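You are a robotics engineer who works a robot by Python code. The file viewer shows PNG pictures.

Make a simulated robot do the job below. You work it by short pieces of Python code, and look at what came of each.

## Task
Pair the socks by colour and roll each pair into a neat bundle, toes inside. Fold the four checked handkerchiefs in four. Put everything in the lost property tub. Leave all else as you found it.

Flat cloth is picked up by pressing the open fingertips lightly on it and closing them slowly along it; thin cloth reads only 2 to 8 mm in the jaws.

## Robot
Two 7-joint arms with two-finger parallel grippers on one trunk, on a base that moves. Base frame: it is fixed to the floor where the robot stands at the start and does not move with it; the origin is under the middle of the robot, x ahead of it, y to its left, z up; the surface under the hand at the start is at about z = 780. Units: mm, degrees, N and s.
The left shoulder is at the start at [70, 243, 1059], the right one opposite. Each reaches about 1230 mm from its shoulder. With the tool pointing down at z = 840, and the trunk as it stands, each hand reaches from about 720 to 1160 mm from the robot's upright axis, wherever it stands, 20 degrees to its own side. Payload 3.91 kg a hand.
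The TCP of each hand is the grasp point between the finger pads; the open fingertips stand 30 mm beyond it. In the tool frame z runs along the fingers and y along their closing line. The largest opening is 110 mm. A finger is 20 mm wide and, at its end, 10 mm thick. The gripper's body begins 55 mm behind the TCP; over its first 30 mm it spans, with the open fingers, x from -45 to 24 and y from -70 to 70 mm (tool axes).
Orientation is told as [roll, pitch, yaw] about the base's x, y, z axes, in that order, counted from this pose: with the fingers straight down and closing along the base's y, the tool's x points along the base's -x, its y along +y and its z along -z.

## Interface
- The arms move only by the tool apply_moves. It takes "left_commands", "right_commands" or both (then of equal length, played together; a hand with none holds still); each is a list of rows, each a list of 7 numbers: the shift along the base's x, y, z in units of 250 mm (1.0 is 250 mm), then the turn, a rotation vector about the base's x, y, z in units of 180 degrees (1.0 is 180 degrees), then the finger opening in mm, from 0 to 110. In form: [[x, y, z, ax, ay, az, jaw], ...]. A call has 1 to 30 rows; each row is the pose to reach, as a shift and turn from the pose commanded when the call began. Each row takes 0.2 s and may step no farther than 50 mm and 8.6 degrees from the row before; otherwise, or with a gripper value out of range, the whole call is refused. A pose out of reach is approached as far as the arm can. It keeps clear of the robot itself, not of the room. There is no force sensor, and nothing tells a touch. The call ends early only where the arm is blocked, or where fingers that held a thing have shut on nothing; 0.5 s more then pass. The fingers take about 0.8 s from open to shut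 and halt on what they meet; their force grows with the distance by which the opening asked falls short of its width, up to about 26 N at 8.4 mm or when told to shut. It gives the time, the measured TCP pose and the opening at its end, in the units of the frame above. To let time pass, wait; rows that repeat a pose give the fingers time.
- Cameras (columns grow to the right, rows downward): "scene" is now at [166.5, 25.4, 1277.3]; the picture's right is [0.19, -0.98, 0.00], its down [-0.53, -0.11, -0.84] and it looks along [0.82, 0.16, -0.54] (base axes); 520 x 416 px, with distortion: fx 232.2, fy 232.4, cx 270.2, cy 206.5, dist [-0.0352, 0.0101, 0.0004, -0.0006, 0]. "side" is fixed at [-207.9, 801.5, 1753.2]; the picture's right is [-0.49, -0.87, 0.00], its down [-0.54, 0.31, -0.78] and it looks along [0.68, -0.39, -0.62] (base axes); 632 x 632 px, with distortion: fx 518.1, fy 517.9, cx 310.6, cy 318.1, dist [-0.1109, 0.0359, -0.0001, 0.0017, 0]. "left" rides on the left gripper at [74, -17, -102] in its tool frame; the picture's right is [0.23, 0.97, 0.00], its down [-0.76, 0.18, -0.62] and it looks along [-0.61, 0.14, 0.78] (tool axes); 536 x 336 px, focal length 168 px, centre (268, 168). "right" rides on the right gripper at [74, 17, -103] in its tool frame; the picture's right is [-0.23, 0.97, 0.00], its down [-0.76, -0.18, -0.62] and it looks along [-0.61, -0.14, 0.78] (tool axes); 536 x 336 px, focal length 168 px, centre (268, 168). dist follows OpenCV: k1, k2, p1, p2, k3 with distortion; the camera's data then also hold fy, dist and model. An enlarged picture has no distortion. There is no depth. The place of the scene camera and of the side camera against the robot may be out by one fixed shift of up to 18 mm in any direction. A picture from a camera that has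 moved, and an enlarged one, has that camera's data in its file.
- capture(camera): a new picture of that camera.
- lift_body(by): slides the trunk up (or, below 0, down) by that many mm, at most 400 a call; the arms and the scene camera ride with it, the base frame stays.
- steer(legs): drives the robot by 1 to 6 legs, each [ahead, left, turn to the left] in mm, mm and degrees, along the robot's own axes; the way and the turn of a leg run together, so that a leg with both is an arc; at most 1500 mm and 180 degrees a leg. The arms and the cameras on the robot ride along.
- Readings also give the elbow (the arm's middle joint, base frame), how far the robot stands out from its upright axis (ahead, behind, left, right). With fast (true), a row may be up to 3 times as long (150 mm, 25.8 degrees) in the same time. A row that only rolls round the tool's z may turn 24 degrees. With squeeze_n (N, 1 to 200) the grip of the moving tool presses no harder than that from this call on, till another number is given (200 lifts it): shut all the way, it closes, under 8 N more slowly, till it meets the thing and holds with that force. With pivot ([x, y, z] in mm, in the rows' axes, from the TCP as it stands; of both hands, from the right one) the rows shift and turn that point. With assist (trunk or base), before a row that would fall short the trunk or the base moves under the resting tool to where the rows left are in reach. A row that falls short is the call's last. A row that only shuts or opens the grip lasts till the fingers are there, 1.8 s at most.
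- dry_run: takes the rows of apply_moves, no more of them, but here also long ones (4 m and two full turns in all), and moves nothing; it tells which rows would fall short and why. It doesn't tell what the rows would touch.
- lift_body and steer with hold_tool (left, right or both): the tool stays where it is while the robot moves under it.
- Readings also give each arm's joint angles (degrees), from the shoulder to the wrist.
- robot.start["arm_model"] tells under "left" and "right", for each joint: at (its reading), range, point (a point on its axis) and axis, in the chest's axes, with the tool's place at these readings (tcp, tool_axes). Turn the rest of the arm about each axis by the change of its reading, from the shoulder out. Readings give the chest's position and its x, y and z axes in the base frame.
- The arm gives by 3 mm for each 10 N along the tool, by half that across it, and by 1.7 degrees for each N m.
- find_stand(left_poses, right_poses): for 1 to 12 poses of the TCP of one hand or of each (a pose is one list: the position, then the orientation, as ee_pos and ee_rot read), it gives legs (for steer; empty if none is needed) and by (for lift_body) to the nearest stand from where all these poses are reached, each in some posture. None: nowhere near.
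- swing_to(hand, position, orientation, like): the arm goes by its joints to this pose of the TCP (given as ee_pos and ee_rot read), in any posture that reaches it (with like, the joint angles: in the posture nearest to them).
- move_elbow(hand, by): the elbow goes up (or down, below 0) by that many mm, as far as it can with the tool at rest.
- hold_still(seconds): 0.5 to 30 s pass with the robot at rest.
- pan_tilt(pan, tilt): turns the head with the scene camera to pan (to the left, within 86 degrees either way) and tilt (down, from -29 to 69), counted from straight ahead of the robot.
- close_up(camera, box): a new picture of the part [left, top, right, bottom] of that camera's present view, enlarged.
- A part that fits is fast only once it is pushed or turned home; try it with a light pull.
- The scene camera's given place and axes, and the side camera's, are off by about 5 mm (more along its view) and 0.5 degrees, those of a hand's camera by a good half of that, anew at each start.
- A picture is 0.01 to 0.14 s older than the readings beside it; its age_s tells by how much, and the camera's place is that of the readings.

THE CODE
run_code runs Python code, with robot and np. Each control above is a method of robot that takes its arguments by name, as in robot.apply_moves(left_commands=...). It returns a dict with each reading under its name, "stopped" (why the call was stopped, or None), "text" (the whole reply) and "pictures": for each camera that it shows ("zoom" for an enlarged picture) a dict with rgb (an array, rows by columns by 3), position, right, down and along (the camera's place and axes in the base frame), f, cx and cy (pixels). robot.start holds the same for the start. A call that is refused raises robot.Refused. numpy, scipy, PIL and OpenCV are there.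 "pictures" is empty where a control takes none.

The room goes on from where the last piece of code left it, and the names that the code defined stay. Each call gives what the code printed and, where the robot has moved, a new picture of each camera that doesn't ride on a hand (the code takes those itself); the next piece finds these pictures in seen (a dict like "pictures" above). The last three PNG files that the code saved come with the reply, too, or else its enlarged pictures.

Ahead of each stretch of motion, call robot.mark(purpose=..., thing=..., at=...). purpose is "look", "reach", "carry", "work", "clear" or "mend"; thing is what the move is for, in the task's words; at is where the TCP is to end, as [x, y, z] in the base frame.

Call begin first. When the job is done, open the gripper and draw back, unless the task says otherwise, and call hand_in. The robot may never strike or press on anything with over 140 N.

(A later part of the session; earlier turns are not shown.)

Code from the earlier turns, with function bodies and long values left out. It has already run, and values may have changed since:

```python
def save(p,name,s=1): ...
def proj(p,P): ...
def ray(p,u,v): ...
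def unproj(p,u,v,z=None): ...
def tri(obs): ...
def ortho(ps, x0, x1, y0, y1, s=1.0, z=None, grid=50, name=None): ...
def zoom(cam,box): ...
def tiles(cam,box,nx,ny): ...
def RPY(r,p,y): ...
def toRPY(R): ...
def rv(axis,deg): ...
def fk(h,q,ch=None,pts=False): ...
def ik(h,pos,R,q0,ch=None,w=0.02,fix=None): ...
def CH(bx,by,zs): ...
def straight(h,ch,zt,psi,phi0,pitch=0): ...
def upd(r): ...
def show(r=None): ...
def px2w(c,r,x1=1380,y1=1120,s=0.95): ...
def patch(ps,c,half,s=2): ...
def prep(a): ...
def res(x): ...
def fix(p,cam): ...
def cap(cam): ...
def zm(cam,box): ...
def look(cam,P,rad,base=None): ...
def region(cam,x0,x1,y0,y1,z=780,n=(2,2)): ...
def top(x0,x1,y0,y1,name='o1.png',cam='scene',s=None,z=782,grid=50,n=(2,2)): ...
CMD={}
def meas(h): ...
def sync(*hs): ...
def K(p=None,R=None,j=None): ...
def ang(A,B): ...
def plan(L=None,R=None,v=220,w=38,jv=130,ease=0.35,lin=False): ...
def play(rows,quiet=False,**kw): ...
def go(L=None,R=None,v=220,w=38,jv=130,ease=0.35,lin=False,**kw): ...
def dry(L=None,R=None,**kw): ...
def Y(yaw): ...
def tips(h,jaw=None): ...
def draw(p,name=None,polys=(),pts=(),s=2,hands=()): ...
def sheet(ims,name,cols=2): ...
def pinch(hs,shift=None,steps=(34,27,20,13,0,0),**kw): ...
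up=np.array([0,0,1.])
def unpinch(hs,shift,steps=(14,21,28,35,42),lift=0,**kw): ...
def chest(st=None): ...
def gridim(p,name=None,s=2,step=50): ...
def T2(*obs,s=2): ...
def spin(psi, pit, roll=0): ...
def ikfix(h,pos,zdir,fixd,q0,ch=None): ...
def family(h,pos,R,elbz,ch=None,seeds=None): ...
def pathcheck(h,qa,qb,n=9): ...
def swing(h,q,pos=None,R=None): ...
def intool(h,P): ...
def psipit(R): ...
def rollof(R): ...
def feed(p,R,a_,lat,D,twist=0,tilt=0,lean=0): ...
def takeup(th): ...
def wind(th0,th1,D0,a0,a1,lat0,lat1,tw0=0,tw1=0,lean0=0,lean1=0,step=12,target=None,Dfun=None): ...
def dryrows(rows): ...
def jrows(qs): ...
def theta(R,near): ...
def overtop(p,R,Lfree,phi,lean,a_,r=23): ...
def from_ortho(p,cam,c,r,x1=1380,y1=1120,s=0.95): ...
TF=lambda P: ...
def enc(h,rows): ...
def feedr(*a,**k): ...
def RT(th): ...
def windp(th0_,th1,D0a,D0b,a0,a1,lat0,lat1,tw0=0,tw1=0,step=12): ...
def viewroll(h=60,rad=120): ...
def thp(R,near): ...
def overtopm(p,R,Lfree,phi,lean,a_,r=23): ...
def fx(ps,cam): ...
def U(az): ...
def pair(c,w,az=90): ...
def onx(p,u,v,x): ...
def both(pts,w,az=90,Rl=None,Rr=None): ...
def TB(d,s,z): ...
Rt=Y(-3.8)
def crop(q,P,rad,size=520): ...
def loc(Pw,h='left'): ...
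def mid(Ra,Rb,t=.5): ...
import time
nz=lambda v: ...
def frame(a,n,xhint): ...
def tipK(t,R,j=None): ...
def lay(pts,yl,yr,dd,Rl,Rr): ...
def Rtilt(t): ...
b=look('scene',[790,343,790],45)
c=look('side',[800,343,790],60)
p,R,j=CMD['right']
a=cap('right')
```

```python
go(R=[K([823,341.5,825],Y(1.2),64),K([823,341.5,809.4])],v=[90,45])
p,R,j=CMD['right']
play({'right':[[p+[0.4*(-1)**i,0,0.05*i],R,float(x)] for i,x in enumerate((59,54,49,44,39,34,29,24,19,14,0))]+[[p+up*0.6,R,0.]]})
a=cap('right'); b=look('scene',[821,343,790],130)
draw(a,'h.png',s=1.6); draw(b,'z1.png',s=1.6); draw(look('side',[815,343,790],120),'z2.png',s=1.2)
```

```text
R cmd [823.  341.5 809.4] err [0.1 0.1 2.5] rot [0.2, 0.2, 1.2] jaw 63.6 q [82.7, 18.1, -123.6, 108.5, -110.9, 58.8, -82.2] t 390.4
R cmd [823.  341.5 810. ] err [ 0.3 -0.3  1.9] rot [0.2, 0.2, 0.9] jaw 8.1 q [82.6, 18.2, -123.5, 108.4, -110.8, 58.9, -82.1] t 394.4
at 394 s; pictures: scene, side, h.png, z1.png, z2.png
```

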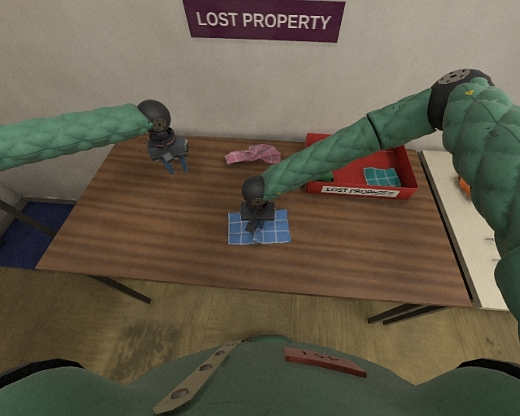

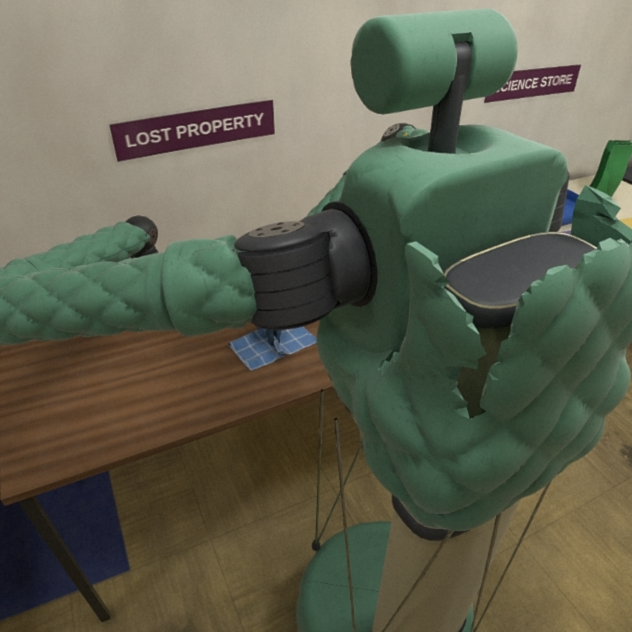

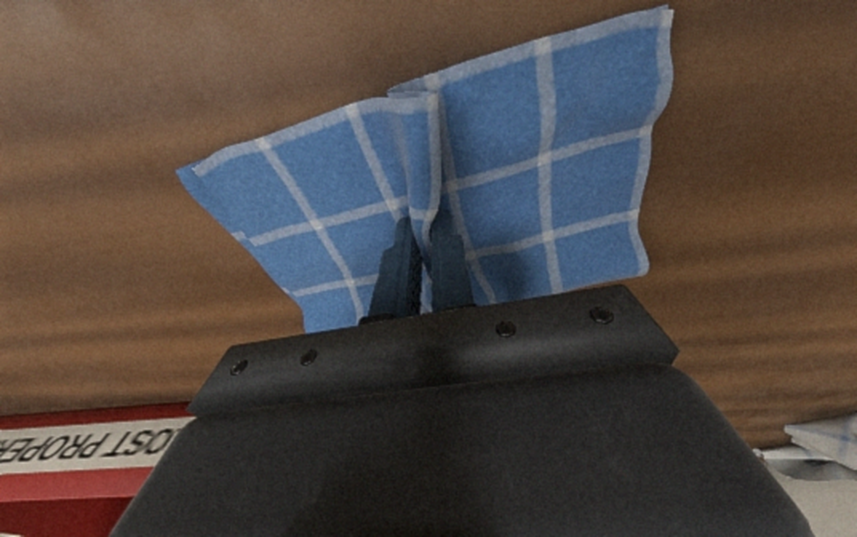

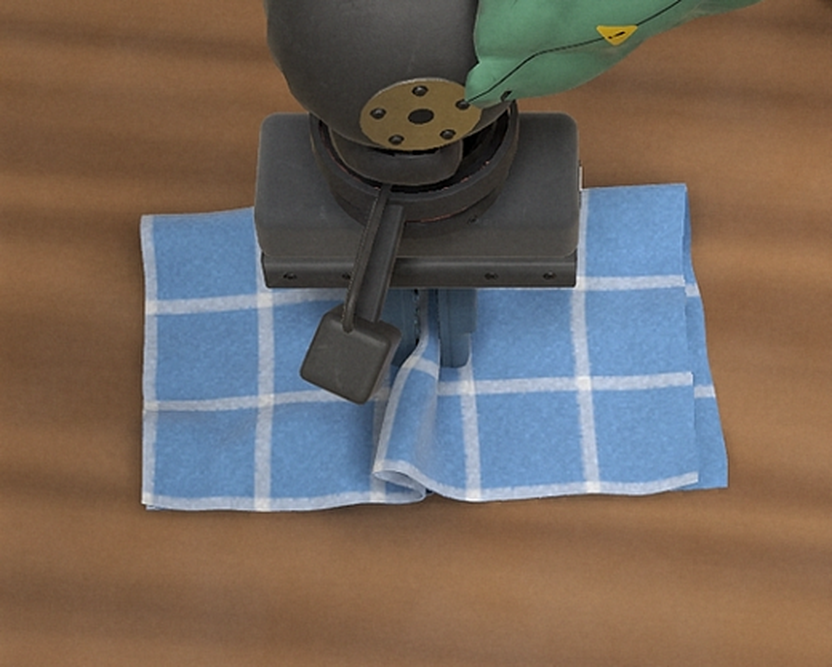

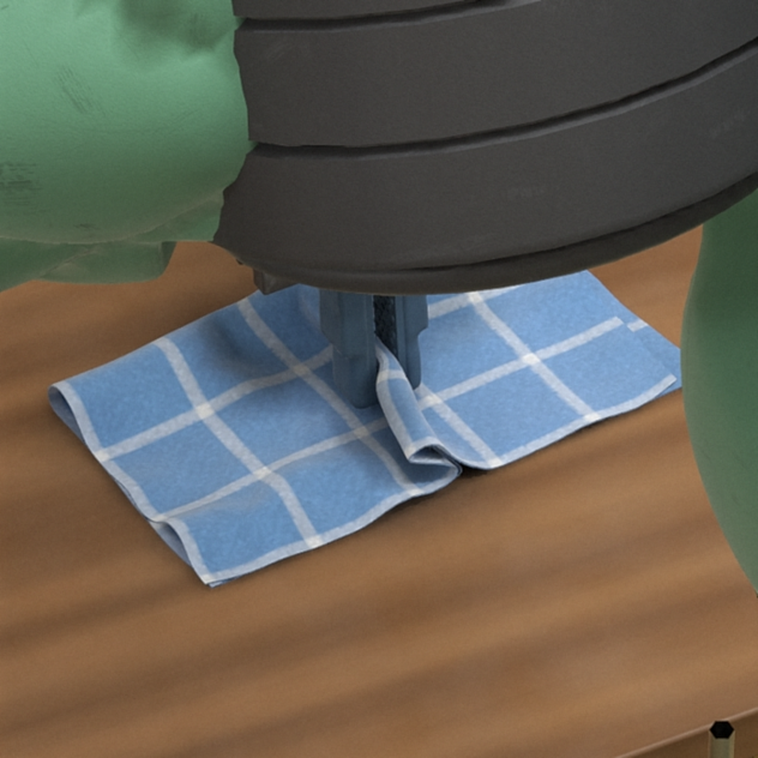

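```python
p,R,j=CMD['right']; D=203
kf=[K(p+up*60),K(p+[5,-3,150]),K([930,270,1025]),K(TB(D-25,335,1040),Rt),K(TB(D,252,1000)),K(TB(D,224,937)),K(TB(D,185,918)),K(TB(D,132,905)),K(TB(D,93,873)),K(TB(D,65,841)),K(TB(D,53,826))]
r=dry(R=kf)
if 'every row' in r['text']:
    robot.mark(purpose='carry',thing='blue handkerchief',at=list(map(float,kf[-1][0])))
    go(R=kf,v=[100,120,180,190,150,110,90,90,90,80,60])
    a=cap('right'); b=look('scene',[1130,-150,800],140)
    draw(a,'h.png',s=2); draw(b,'z1.png',s=2)
    ortho([a],1040,1260,-290,-20,s=3,z=788,grid=20,name='o2.png')
```

```text
26 rows: every row is in reach
R cmd [1161.1 -215.6  826. ] err [0.1 0.7 0.5] rot [0.3, 0.0, -3.9] jaw 7.8 q [80.1, 45.0, -114.5, 62.1, -80.8, 58.3, -159.5] t 404.0
at 404 s; pictures: scene, side, h.png, z1.png, o2.png
```

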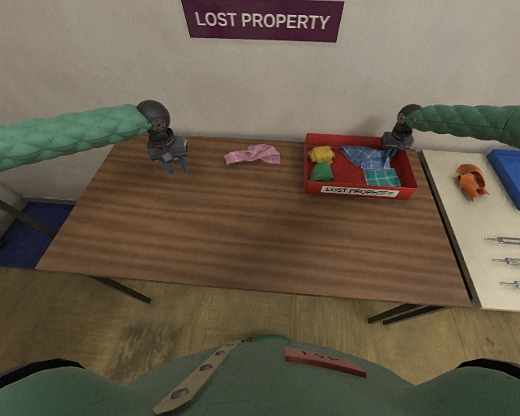

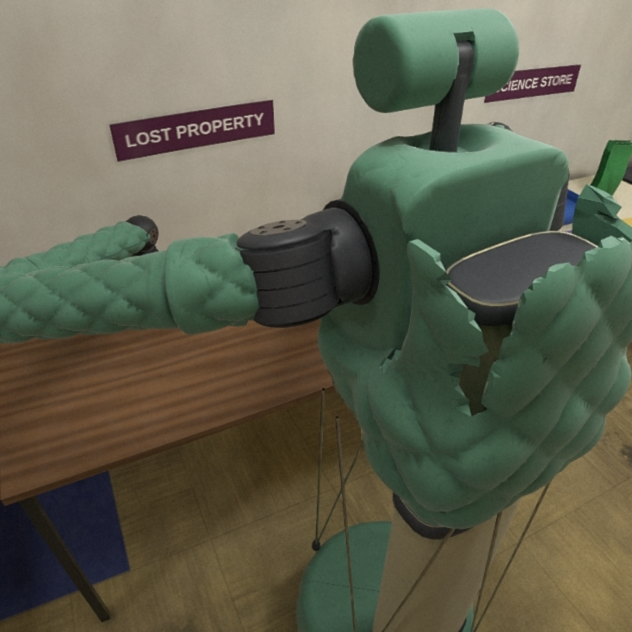

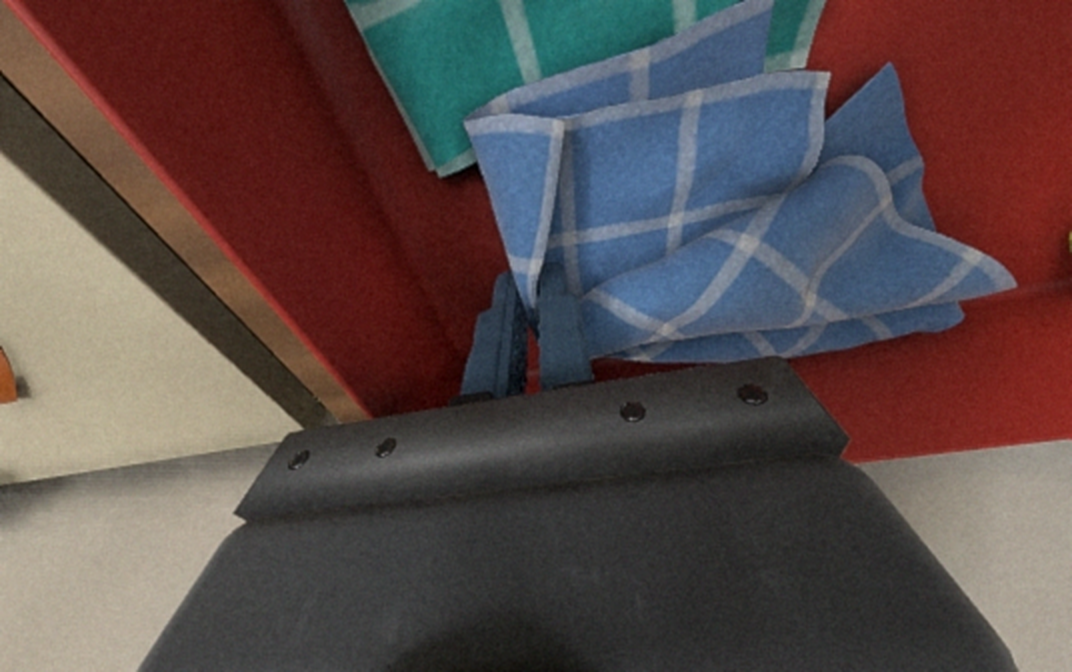

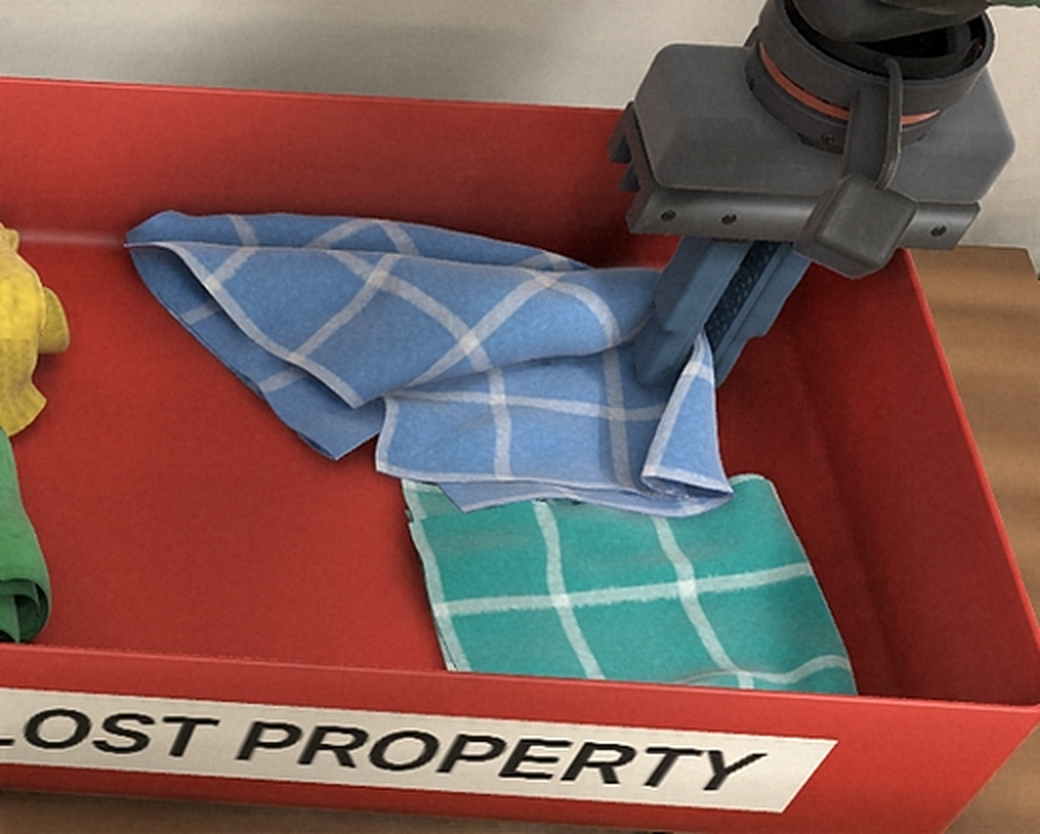

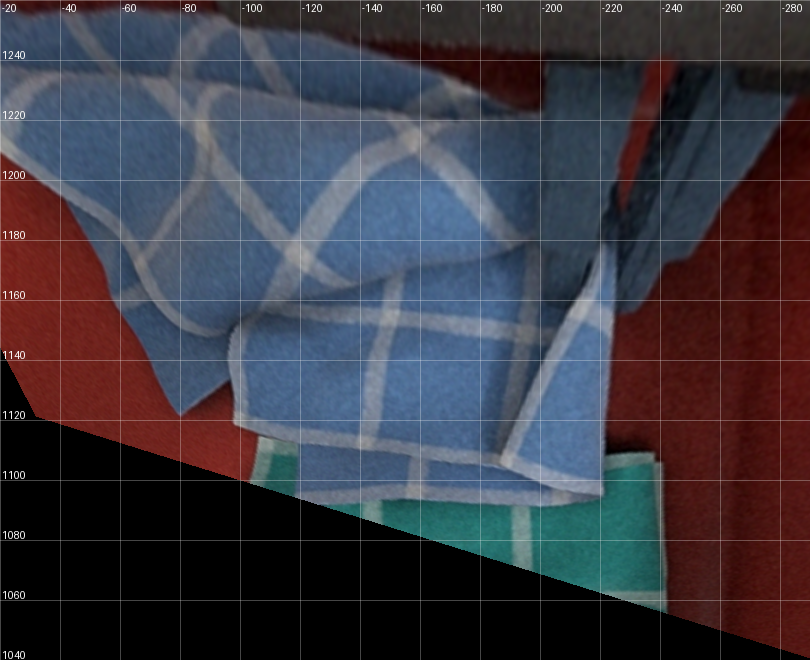

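```python
p,R,j=CMD['right']
kf=[K(p+[-3,22,60]),K(p+[-10,70,190]),K([1110,-70,1130]),K([980,130,1150]),K([900,270,1140],Y(0))]
r=dry(R=kf)
if 'every row' in r['text']:
    robot.mark(purpose='mend',thing='blue handkerchief',at=[900,270,1140])
    go(R=kf,v=[110,150,170,170,140],ease=0.7)
    time.sleep(2)
```

```text
19 rows: every row is in reach
R cmd [ 900.  270. 1140.] err [ 0.2 -0.4  0.3] rot [0.4, 0.0, -0.3] jaw 7.8 q [105.3, 32.4, -110.5, 117.8, -84.4, 72.8, -96.7] t 410.9
at 411 s; pictures: scene, side
```

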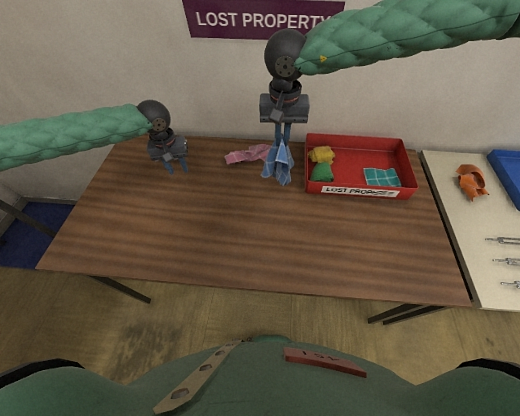

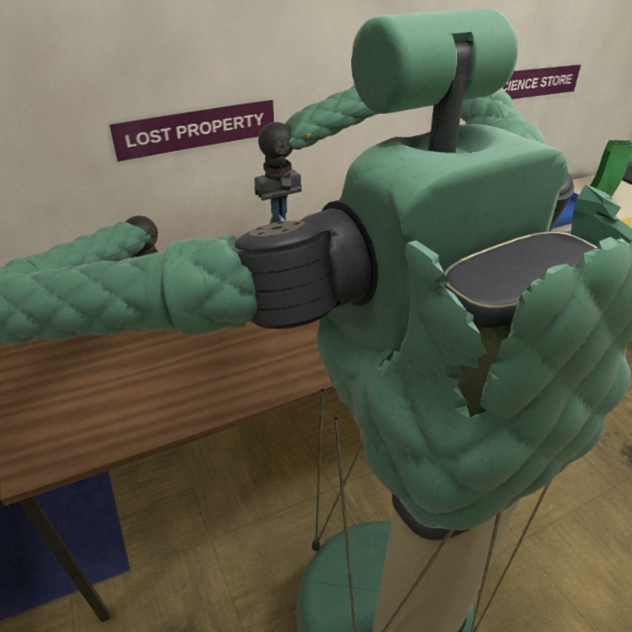

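```python
time.sleep(2)
Zb=look('scene',[900,270,1000],130); Rb=look('right',[900,270,1000],110); Lb=cap('left')
draw(Zb,'z1.png'); draw(Rb,'z2.png'); sheet([draw(Lb,s=1.6),draw(look('scene',[1100,-100,800],160),s=1.6)],'z3.png',1)
```

```text
at 412 s; pictures: z1.png, z2.png, z3.png
```

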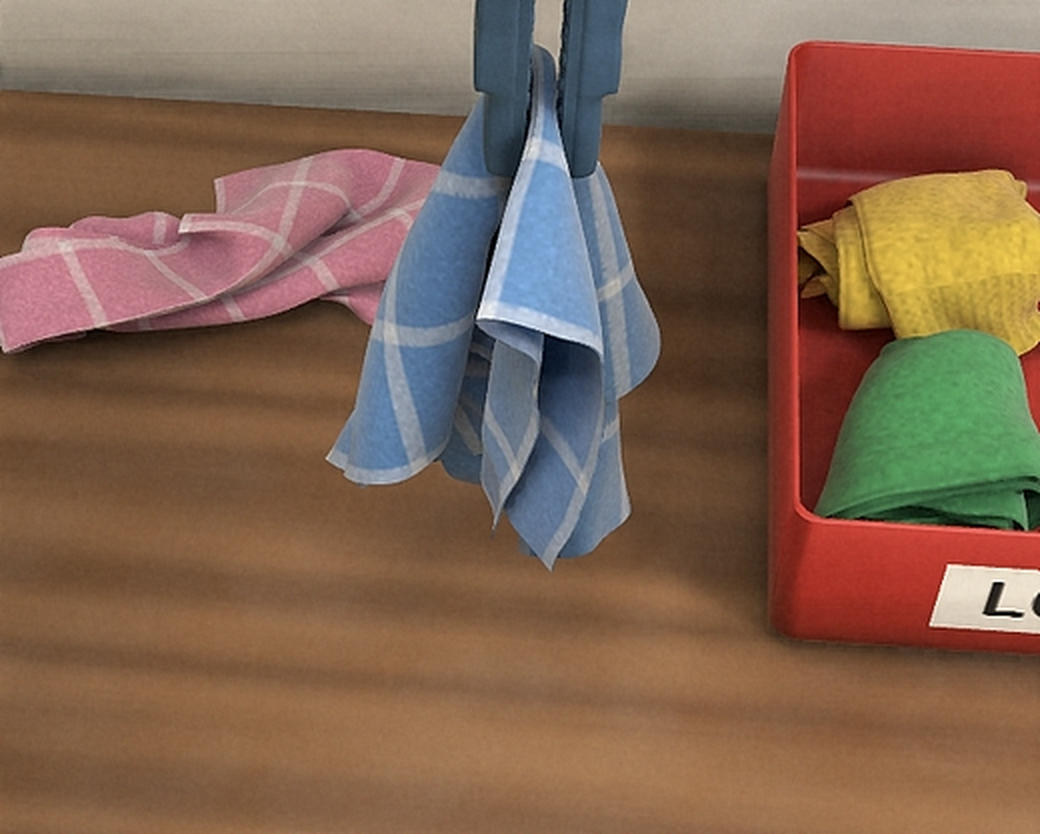

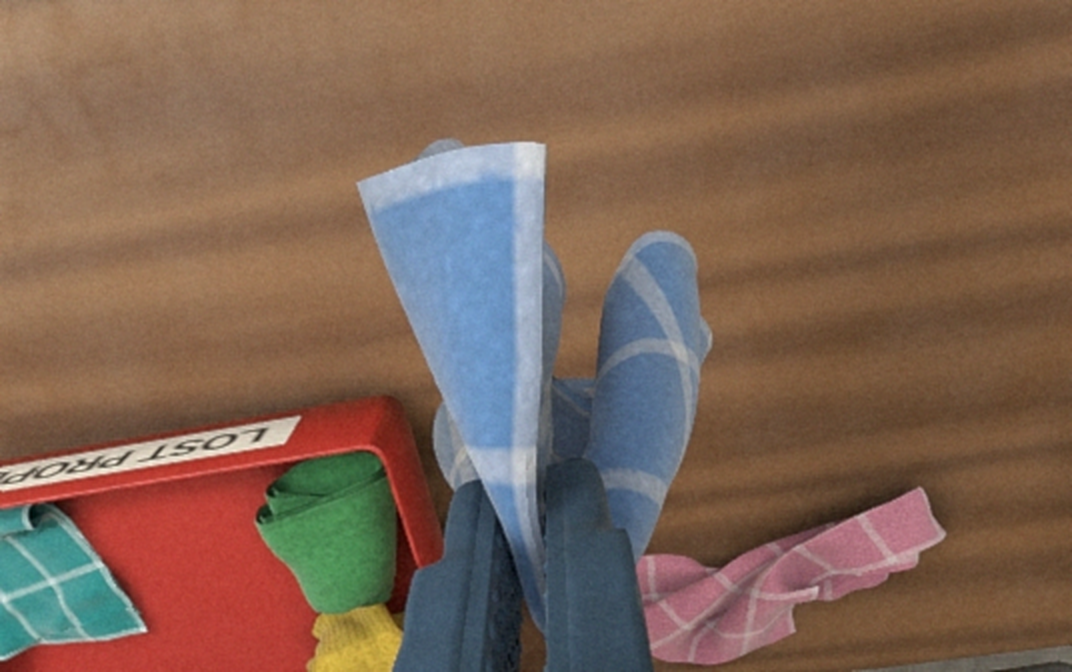

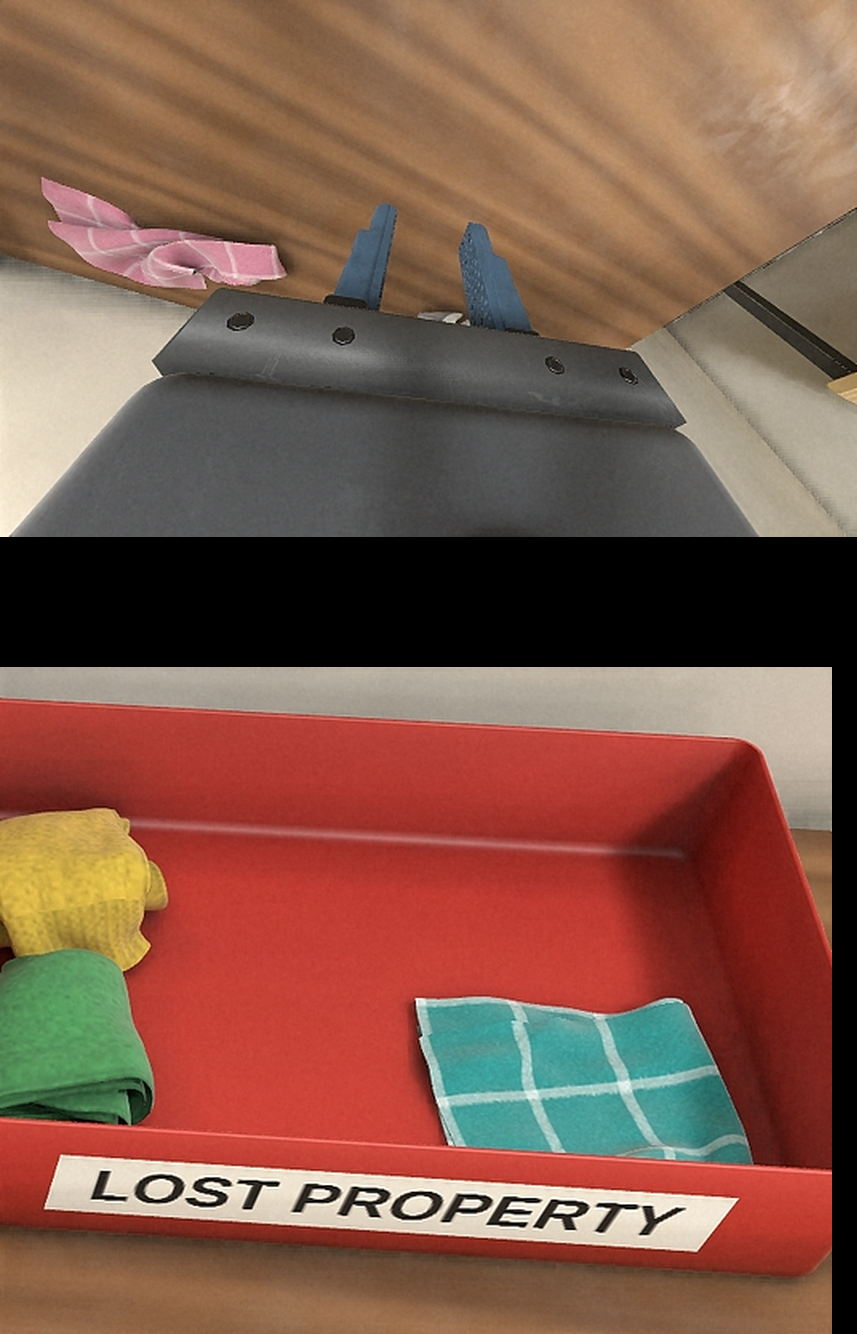

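```python
Zb=look('scene',[900,300,930],70); Rb=look('right',[900,310,930],70)
draw(Zb,'z1.png'); draw(Rb,'z2.png'); draw(look('side',[900,290,930],120),'z3.png',s=1.3)
```

```text
at 412 s; pictures: z1.png, z2.png, z3.png
```

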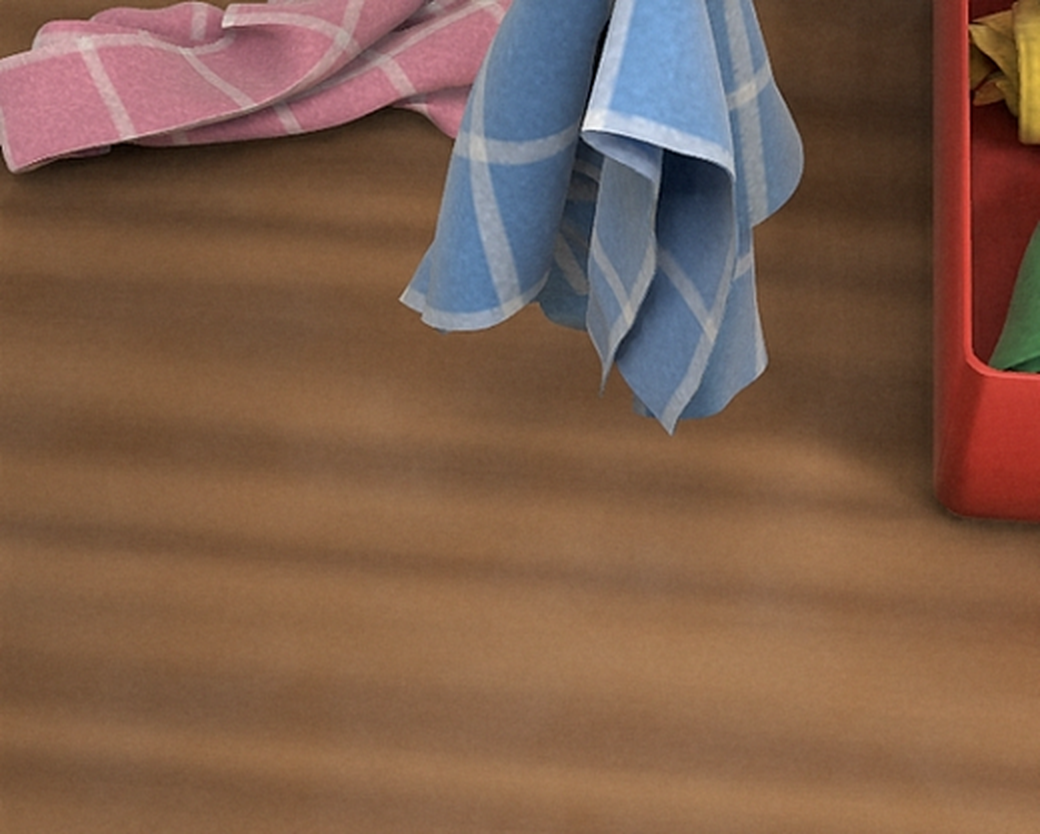

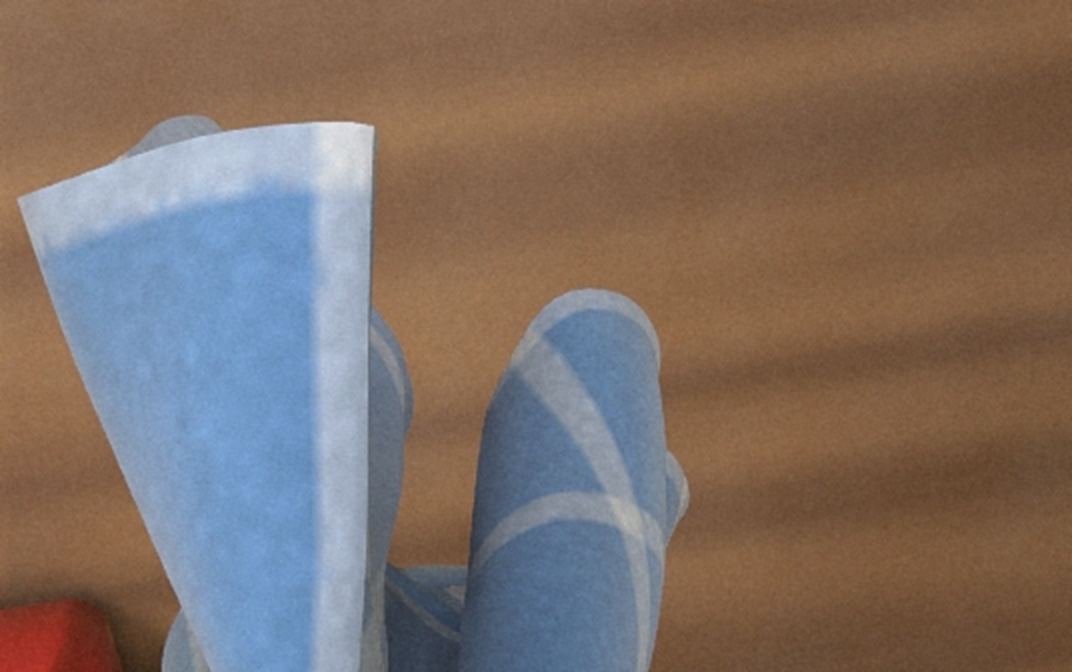

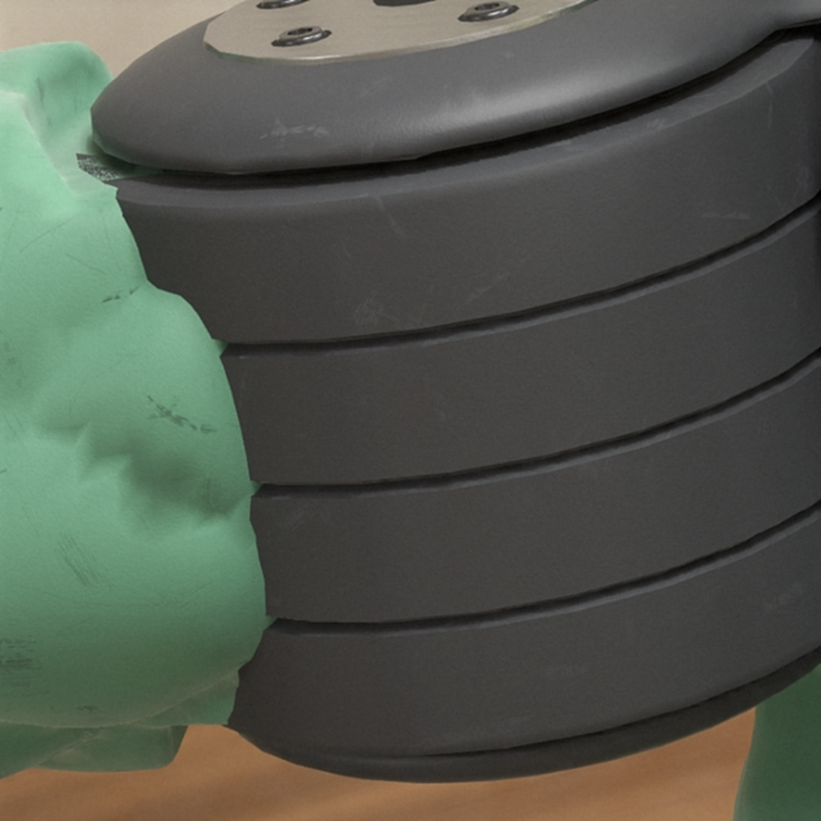

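```python
for Te in ([897,330,1050],[950,380,1050]):
  for az in (-60,-90,-110):
    Rg=spin(az,5,0); Te=np.array(Te,float)
    out=[np.round(family('left',Te-d*Rg[:,2],Rg,1200,seeds=[(40,-50,0),(100,-30,-50),(-20,-40,40)])).astype(int).tolist() for d in (110,0)]
    print(Te,az,out)
show()
```

```text
[ 897.  330. 1050.] -60 [[[50, 66, -83, 130, 98, 9, -40], [50, 66, -83, 130, -82, -9, 140]], [[64, 53, -97, 124, -58, -17, 121], [64, 53, -97, 124, 122, 17, -59]]]
[ 897.  330. 1050.] -90 [[[56, 61, -80, 113, 164, -38, -104], [56, 61, -81, 113, -15, 38, 76]], [[65, 51, -92, 113, -7, 27, 69]]]
[ 897.  330. 1050.] -110 [[[63, 53, -84, 100, 162, -62, -102], [63, 53, -84, 100, -18, 62, 78]], [[67, 47, -92, 105, 164, -50, -104], [67, 47, -92, 105, -16, 50, 76]]]
[ 950.  380. 1050.] -60 [[[46, 68, -75, 124, 36, 8, 25]], [[62, 56, -91, 118, 94, 10, -30], [62, 56, -91, 118, -86, -10, 150]]]
[ 950.  380. 1050.] -90 [[[56, 60, -77, 105, 164, -46, -102], [56, 60, -78, 105, -15, 46, 77]], [[64, 53, -88, 106, -10, 35, 73]]]
[ 950.  380. 1050.] -110 [[[64, 52, -82, 91, 162, -70, -102], [64, 52, -82, 91, -18, 70, 78]], [[66, 47, -89, 97, 164, -58, -104], [66, 47, -89, 97, -16, 58, 76]]]
L [959.2, 619.9, 959.8] [-0.1, 0.1, 10.1] jaw 37.7 q [72.5, 58.2, -90.7, 109.0, 75.6, -78.1, 61.9] elb [618.0, 978.0, 1267.0]
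R [900.2, 269.6, 1140.3] [0.4, 0.0, -0.3] jaw 7.8 q [105.3, 32.4, -110.5, 117.8, -84.4, 72.8, -96.7] elb [791.0, -206.0, 1476.0]
t 410.9 stopped None base [255.5, 290.0, 0.7] chest [266.7, 294.2, 1362.2]
at 412 s; pictures: none, as the robot has not moved
```

```python
for az,pit,Te in ((-25,8,[975,380,1040]),(-35,15,[975,380,1040]),(-88,22,[930,350,1040])):
    Rg=spin(az,pit,0); Te=np.array(Te,float)
    print(az,[np.round(family('left',Te-d*Rg[:,2],Rg,1200,seeds=[(20,-50,0),(100,-30,-50)])).astype(int).tolist() for d in (110,0)], ang(CMD['left'][1],Rg))
    Pl=Te-110*Rg[:,2]
    L=[K((CMD['left'][0]+Pl)/2+[0,30,30],mid(CMD['left'][1],Rg)),K(Pl,Rg,44)]
    Pr=Te+35*U(az)+up*150
    R=[K((CMD['right'][0]+Pr)/2,Y(az/2)),K(Pr,Y(az))]
    dry(L,R,w=40)
```

```text
-25 [[[61, 58, -98, 135, -33, -55, 98], [61, 58, -98, 135, 147, 55, -82]], [[67, 49, -100, 123, -29, -53, 101], [67, 49, -100, 123, 151, 53, -79]]] 87.92747268656724
13 rows: every row is in reach
-35 [[[54, 63, -84, 134, -15, -37, 82]], [[65, 52, -94, 123, -16, -38, 88]]] 85.72927190169426
13 rows: every row is in reach
-88 [[[56, 60, -71, 114, 130, -40, -69]], [[64, 52, -86, 112, 128, -29, -67]]] 114.10127882023542
17 rows: every row is in reach
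at 412 s; pictures: scene, side
```

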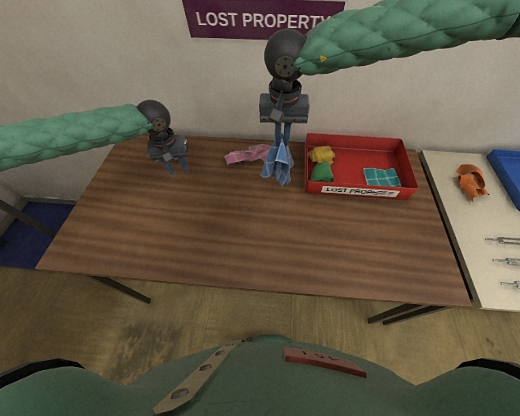

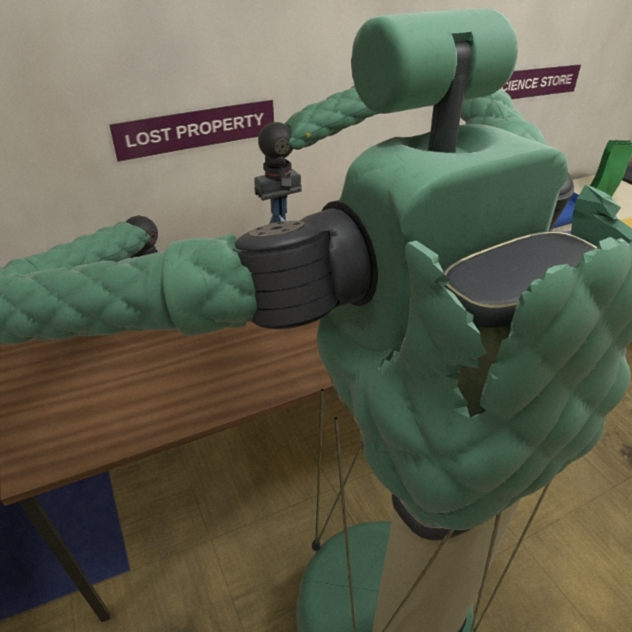

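```python
az,pit,Te=-30,10,np.array([975,370,1040.])
Rg=spin(az,pit,0); Pl=Te-110*Rg[:,2]; Pr=Te+35*U(az)+up*150
L=[K((CMD['left'][0]+Pl)/2+[0,30,30],mid(CMD['left'][1],Rg)),K(Pl,Rg,44)]
R=[K((CMD['right'][0]+Pr)/2,Y(az/2)),K(Pr,Y(az))]
robot.mark(purpose='mend',thing='blue handkerchief',at=list(map(float,Te)))
go(L,R,w=40,ease=0.7); time.sleep(2)
```

```text
L cmd [ 881.2  424.2 1059.1] err [-1.   0.4  0.1] rot [-1.4, -80.0, -28.4] jaw 44.8 q [49.2, 59.7, -82.8, 134.9, -26.4, -45.0, 88.1] t 415.6
R cmd [1005.3  352.5 1190. ] err [0.2 0.2 0.2] rot [0.3, 0.0, -30.2] jaw 7.8 q [106.3, 21.5, -107.8, 99.3, -77.1, 75.8, -75.3] t 415.6
at 416 s; pictures: scene, side
```

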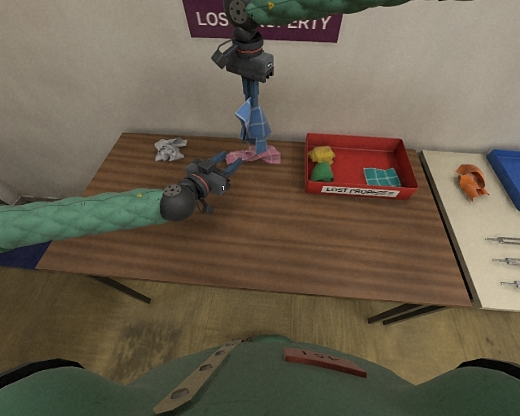

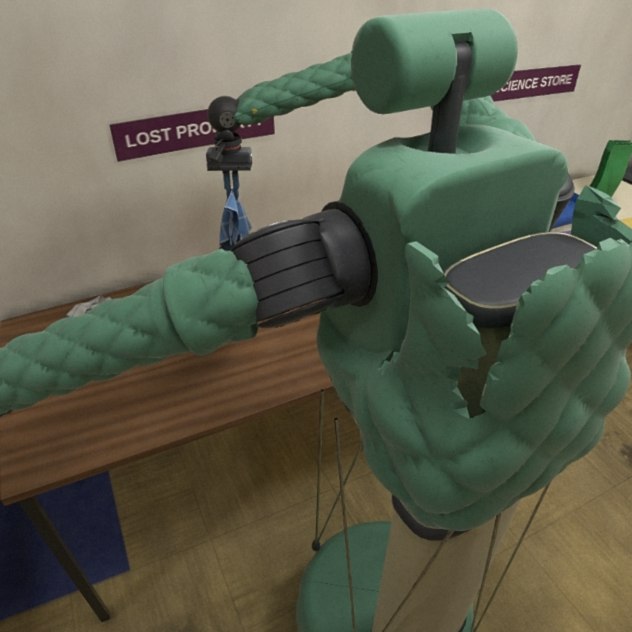

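```python
time.sleep(2)
Zb=look('scene',Te+up*20,90); Lb=look('left',Te+up*20,80); Rb=look('right',Te,70)
draw(Zb,'z1.png'); draw(Lb,'z2.png'); draw(Rb,'z3.png',s=1.5)
```

```text
at 416 s; pictures: z1.png, z2.png, z3.png
```

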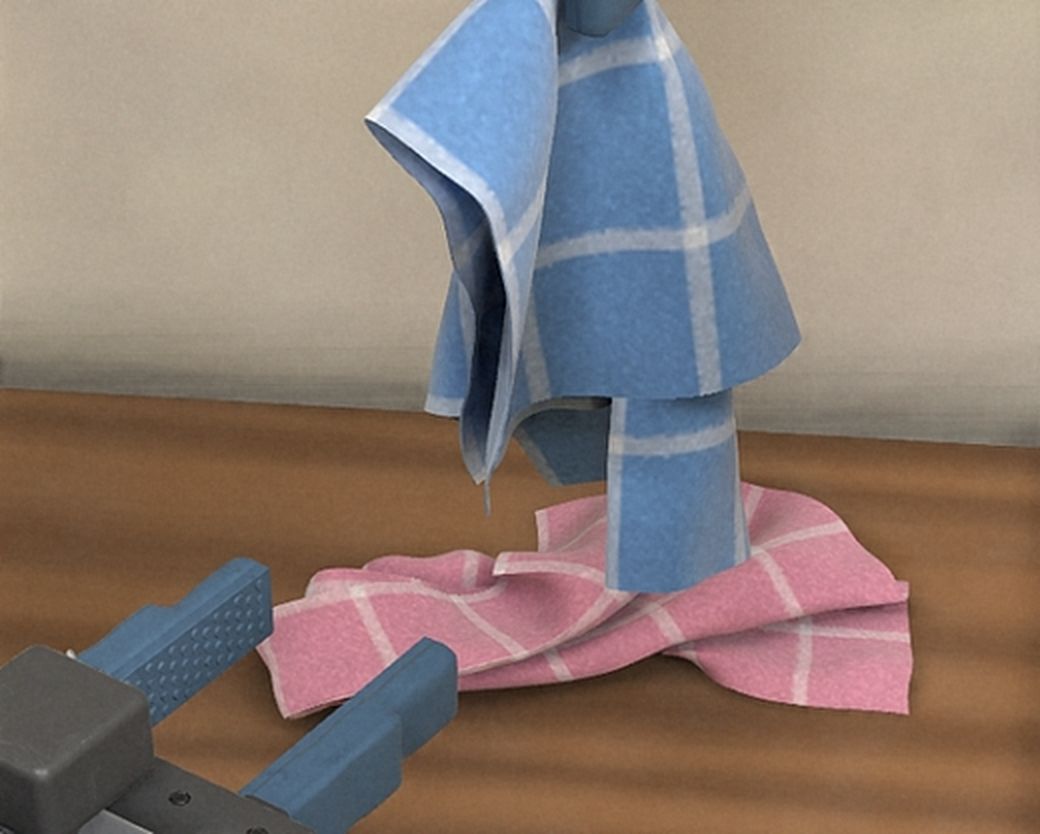

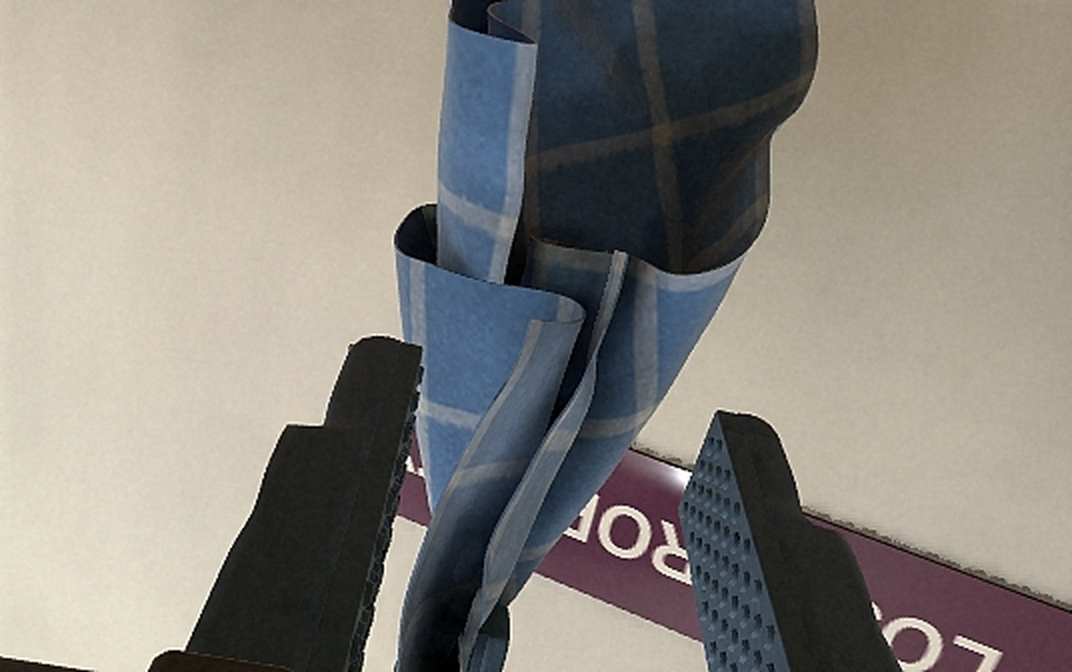

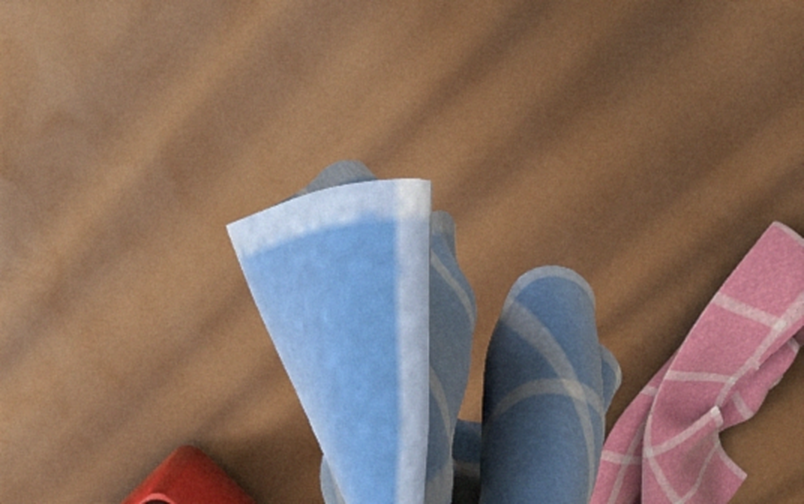

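```python
Zb=look('scene',Te+up*5,45); Lb=look('left',Te+up*10,45); Sb=look('side',Te+up*20,80)
draw(Zb,'z1.png'); draw(Lb,'z2.png'); draw(Sb,'z3.png',s=1.4)
```

```text
at 416 s; pictures: z1.png, z2.png, z3.png
```

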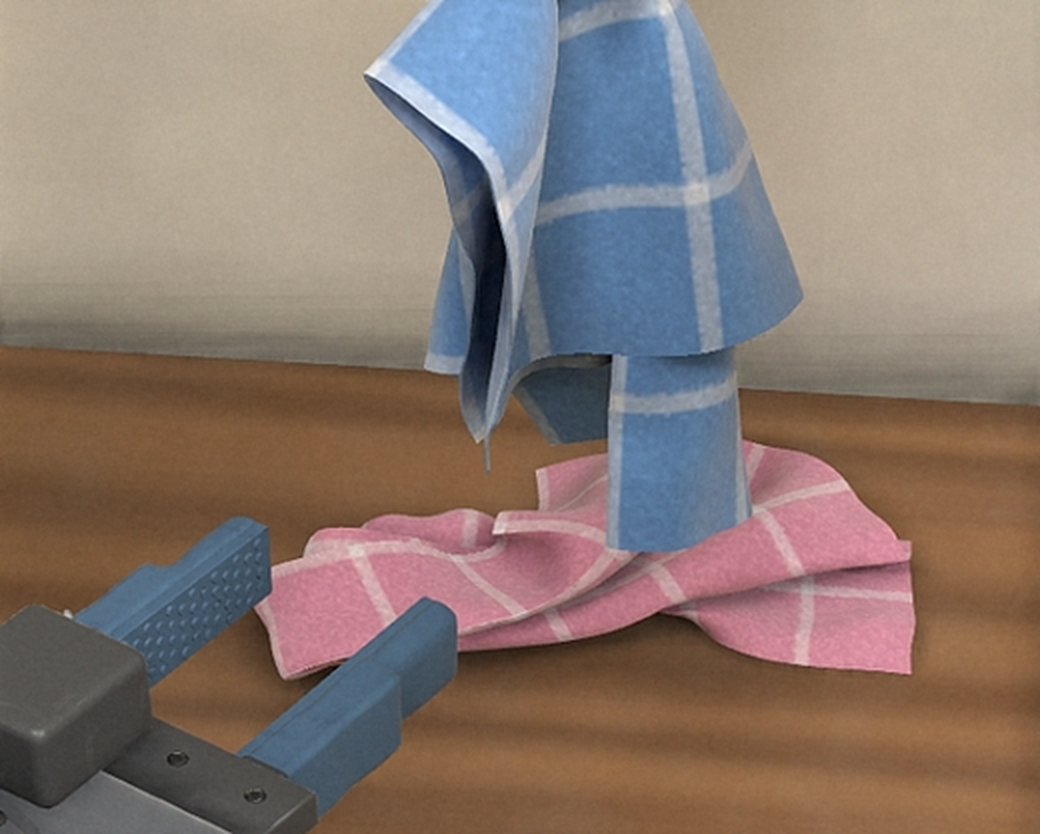

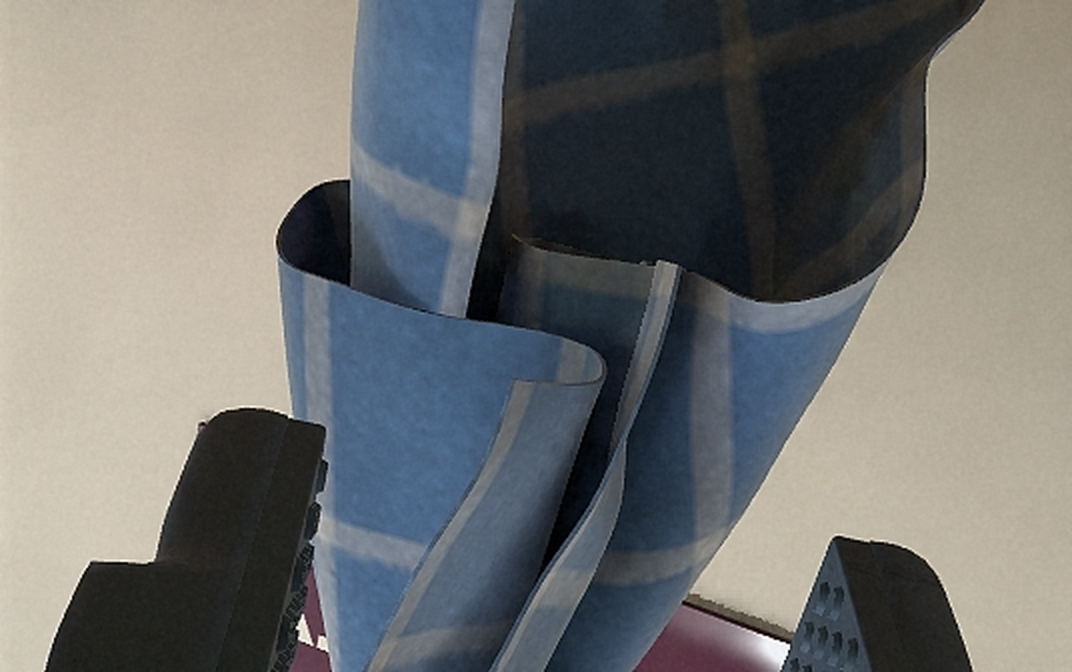

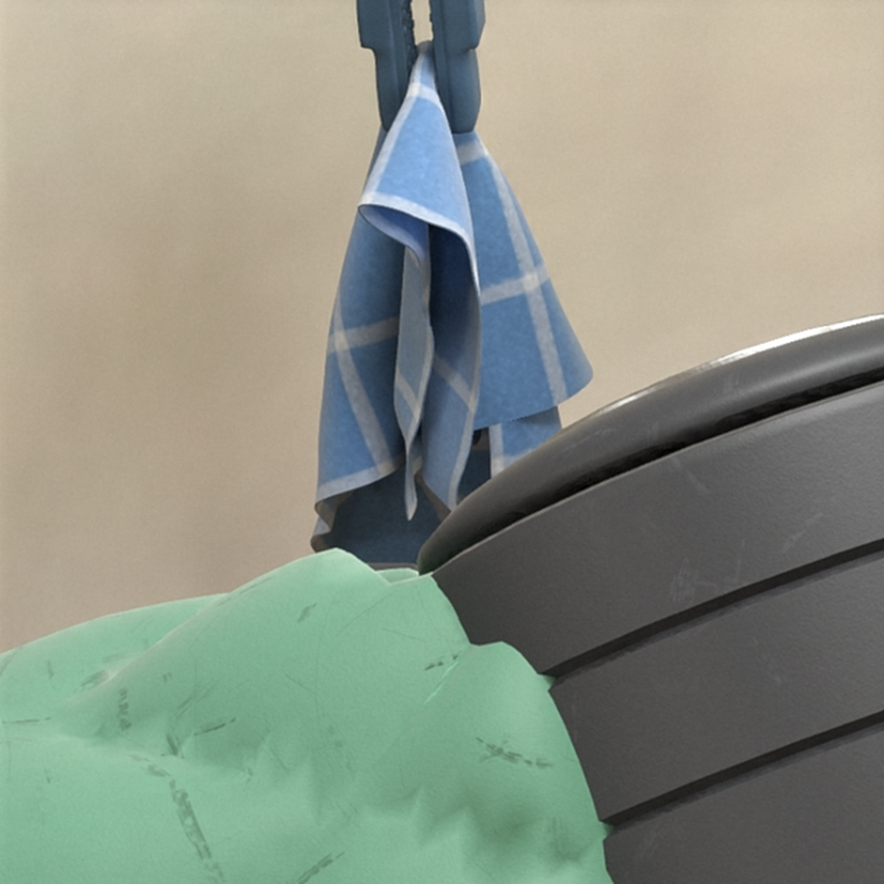

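```python
k=2/1.4
Tc,e=T2((Lb,513,380),(Zb,488,472)); print('T',Tc,e,loc(Tc))
X,e=T2((Lb,658,262),(Zb,480,442),(Sb,410*k,520*k)); print('SS',X,e,loc(X))
X,e=T2((Lb,380,652),(Sb,473*k,403*k)); print('T hem stripe',X,e,loc(X))
X,e=T2((Lb,603,368),(Sb,418*k,478*k)); print('T fold',X,e,loc(X))
X,e=T2((Lb,570,338),(Zb,545,356)); print('T stripe',X,e,loc(X))
X,e=T2((Lb,318,277),(Zb,712,352)); print('T stripe2',X,e,loc(X))
X,e=T2((Lb,545,590),(Sb,428*k,390*k)); print('SS hem stripe?',X,e,loc(X))
```

```text
T [ 951.9  378.9 1050.5] [0.4 0.4] [-6.2 -4.  85.2]
SS [ 979.1  384.2 1036.5] [1.9 0.4 1.6] [  3.9  14.1 108.2]
T hem stripe [ 949.9  369.8 1090.3] [0.8 0.8] [-45.8 -13.1  81. ]
T fold [ 978.9  379.9 1051.6] [1.5 1.5] [-11.2  10.3 107.5]
T stripe [ 993.4  366.5 1052.6] [0.6 0.6] [-15.6   5.9 126.3]
T stripe2 [ 991.9  322.9 1056.1] [0.1 0.1] [-22.4 -32.8 145.8]
SS hem stripe? [ 977.2  376.9 1084. ] [1.5 1.5] [-43.2   6.7 101.9]
at 416 s; pictures: none, as the robot has not moved
```

```python
hd=nz(np.array([949.9,369.8,1090.3])-Tc); ed=nz([1,-0.05,0.04]); n=nz(np.cross(hd,ed))
av=spin(-14,7)[:,2]; Rg=frame(av,n,-up); J=26.
G=Tc+11*hd+av*(19-30)
kf=[K(G-40*av,Rg,30),K(G,Rg,J)]
r=dry(L=kf)
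if 'every row' in r['text']:
    go(L=kf,v=[90,55])
    Zb=look('scene',Tc,45); Lb=look('left',Tc,45)
    draw(Zb,'z1.png'); draw(Lb,'z2.png',pts=[Tc])
```

```text
6 rows: every row is in reach
L cmd [ 940.8  379.1 1062.6] err [-1.2 -0.5  0.5] rot [59.7, -76.7, -74.2] jaw 27.0 q [51.4, 46.9, -83.4, 128.9, -27.7, -66.3, 76.5] t 418.9
at 419 s; pictures: scene, side, z1.png, z2.png
```

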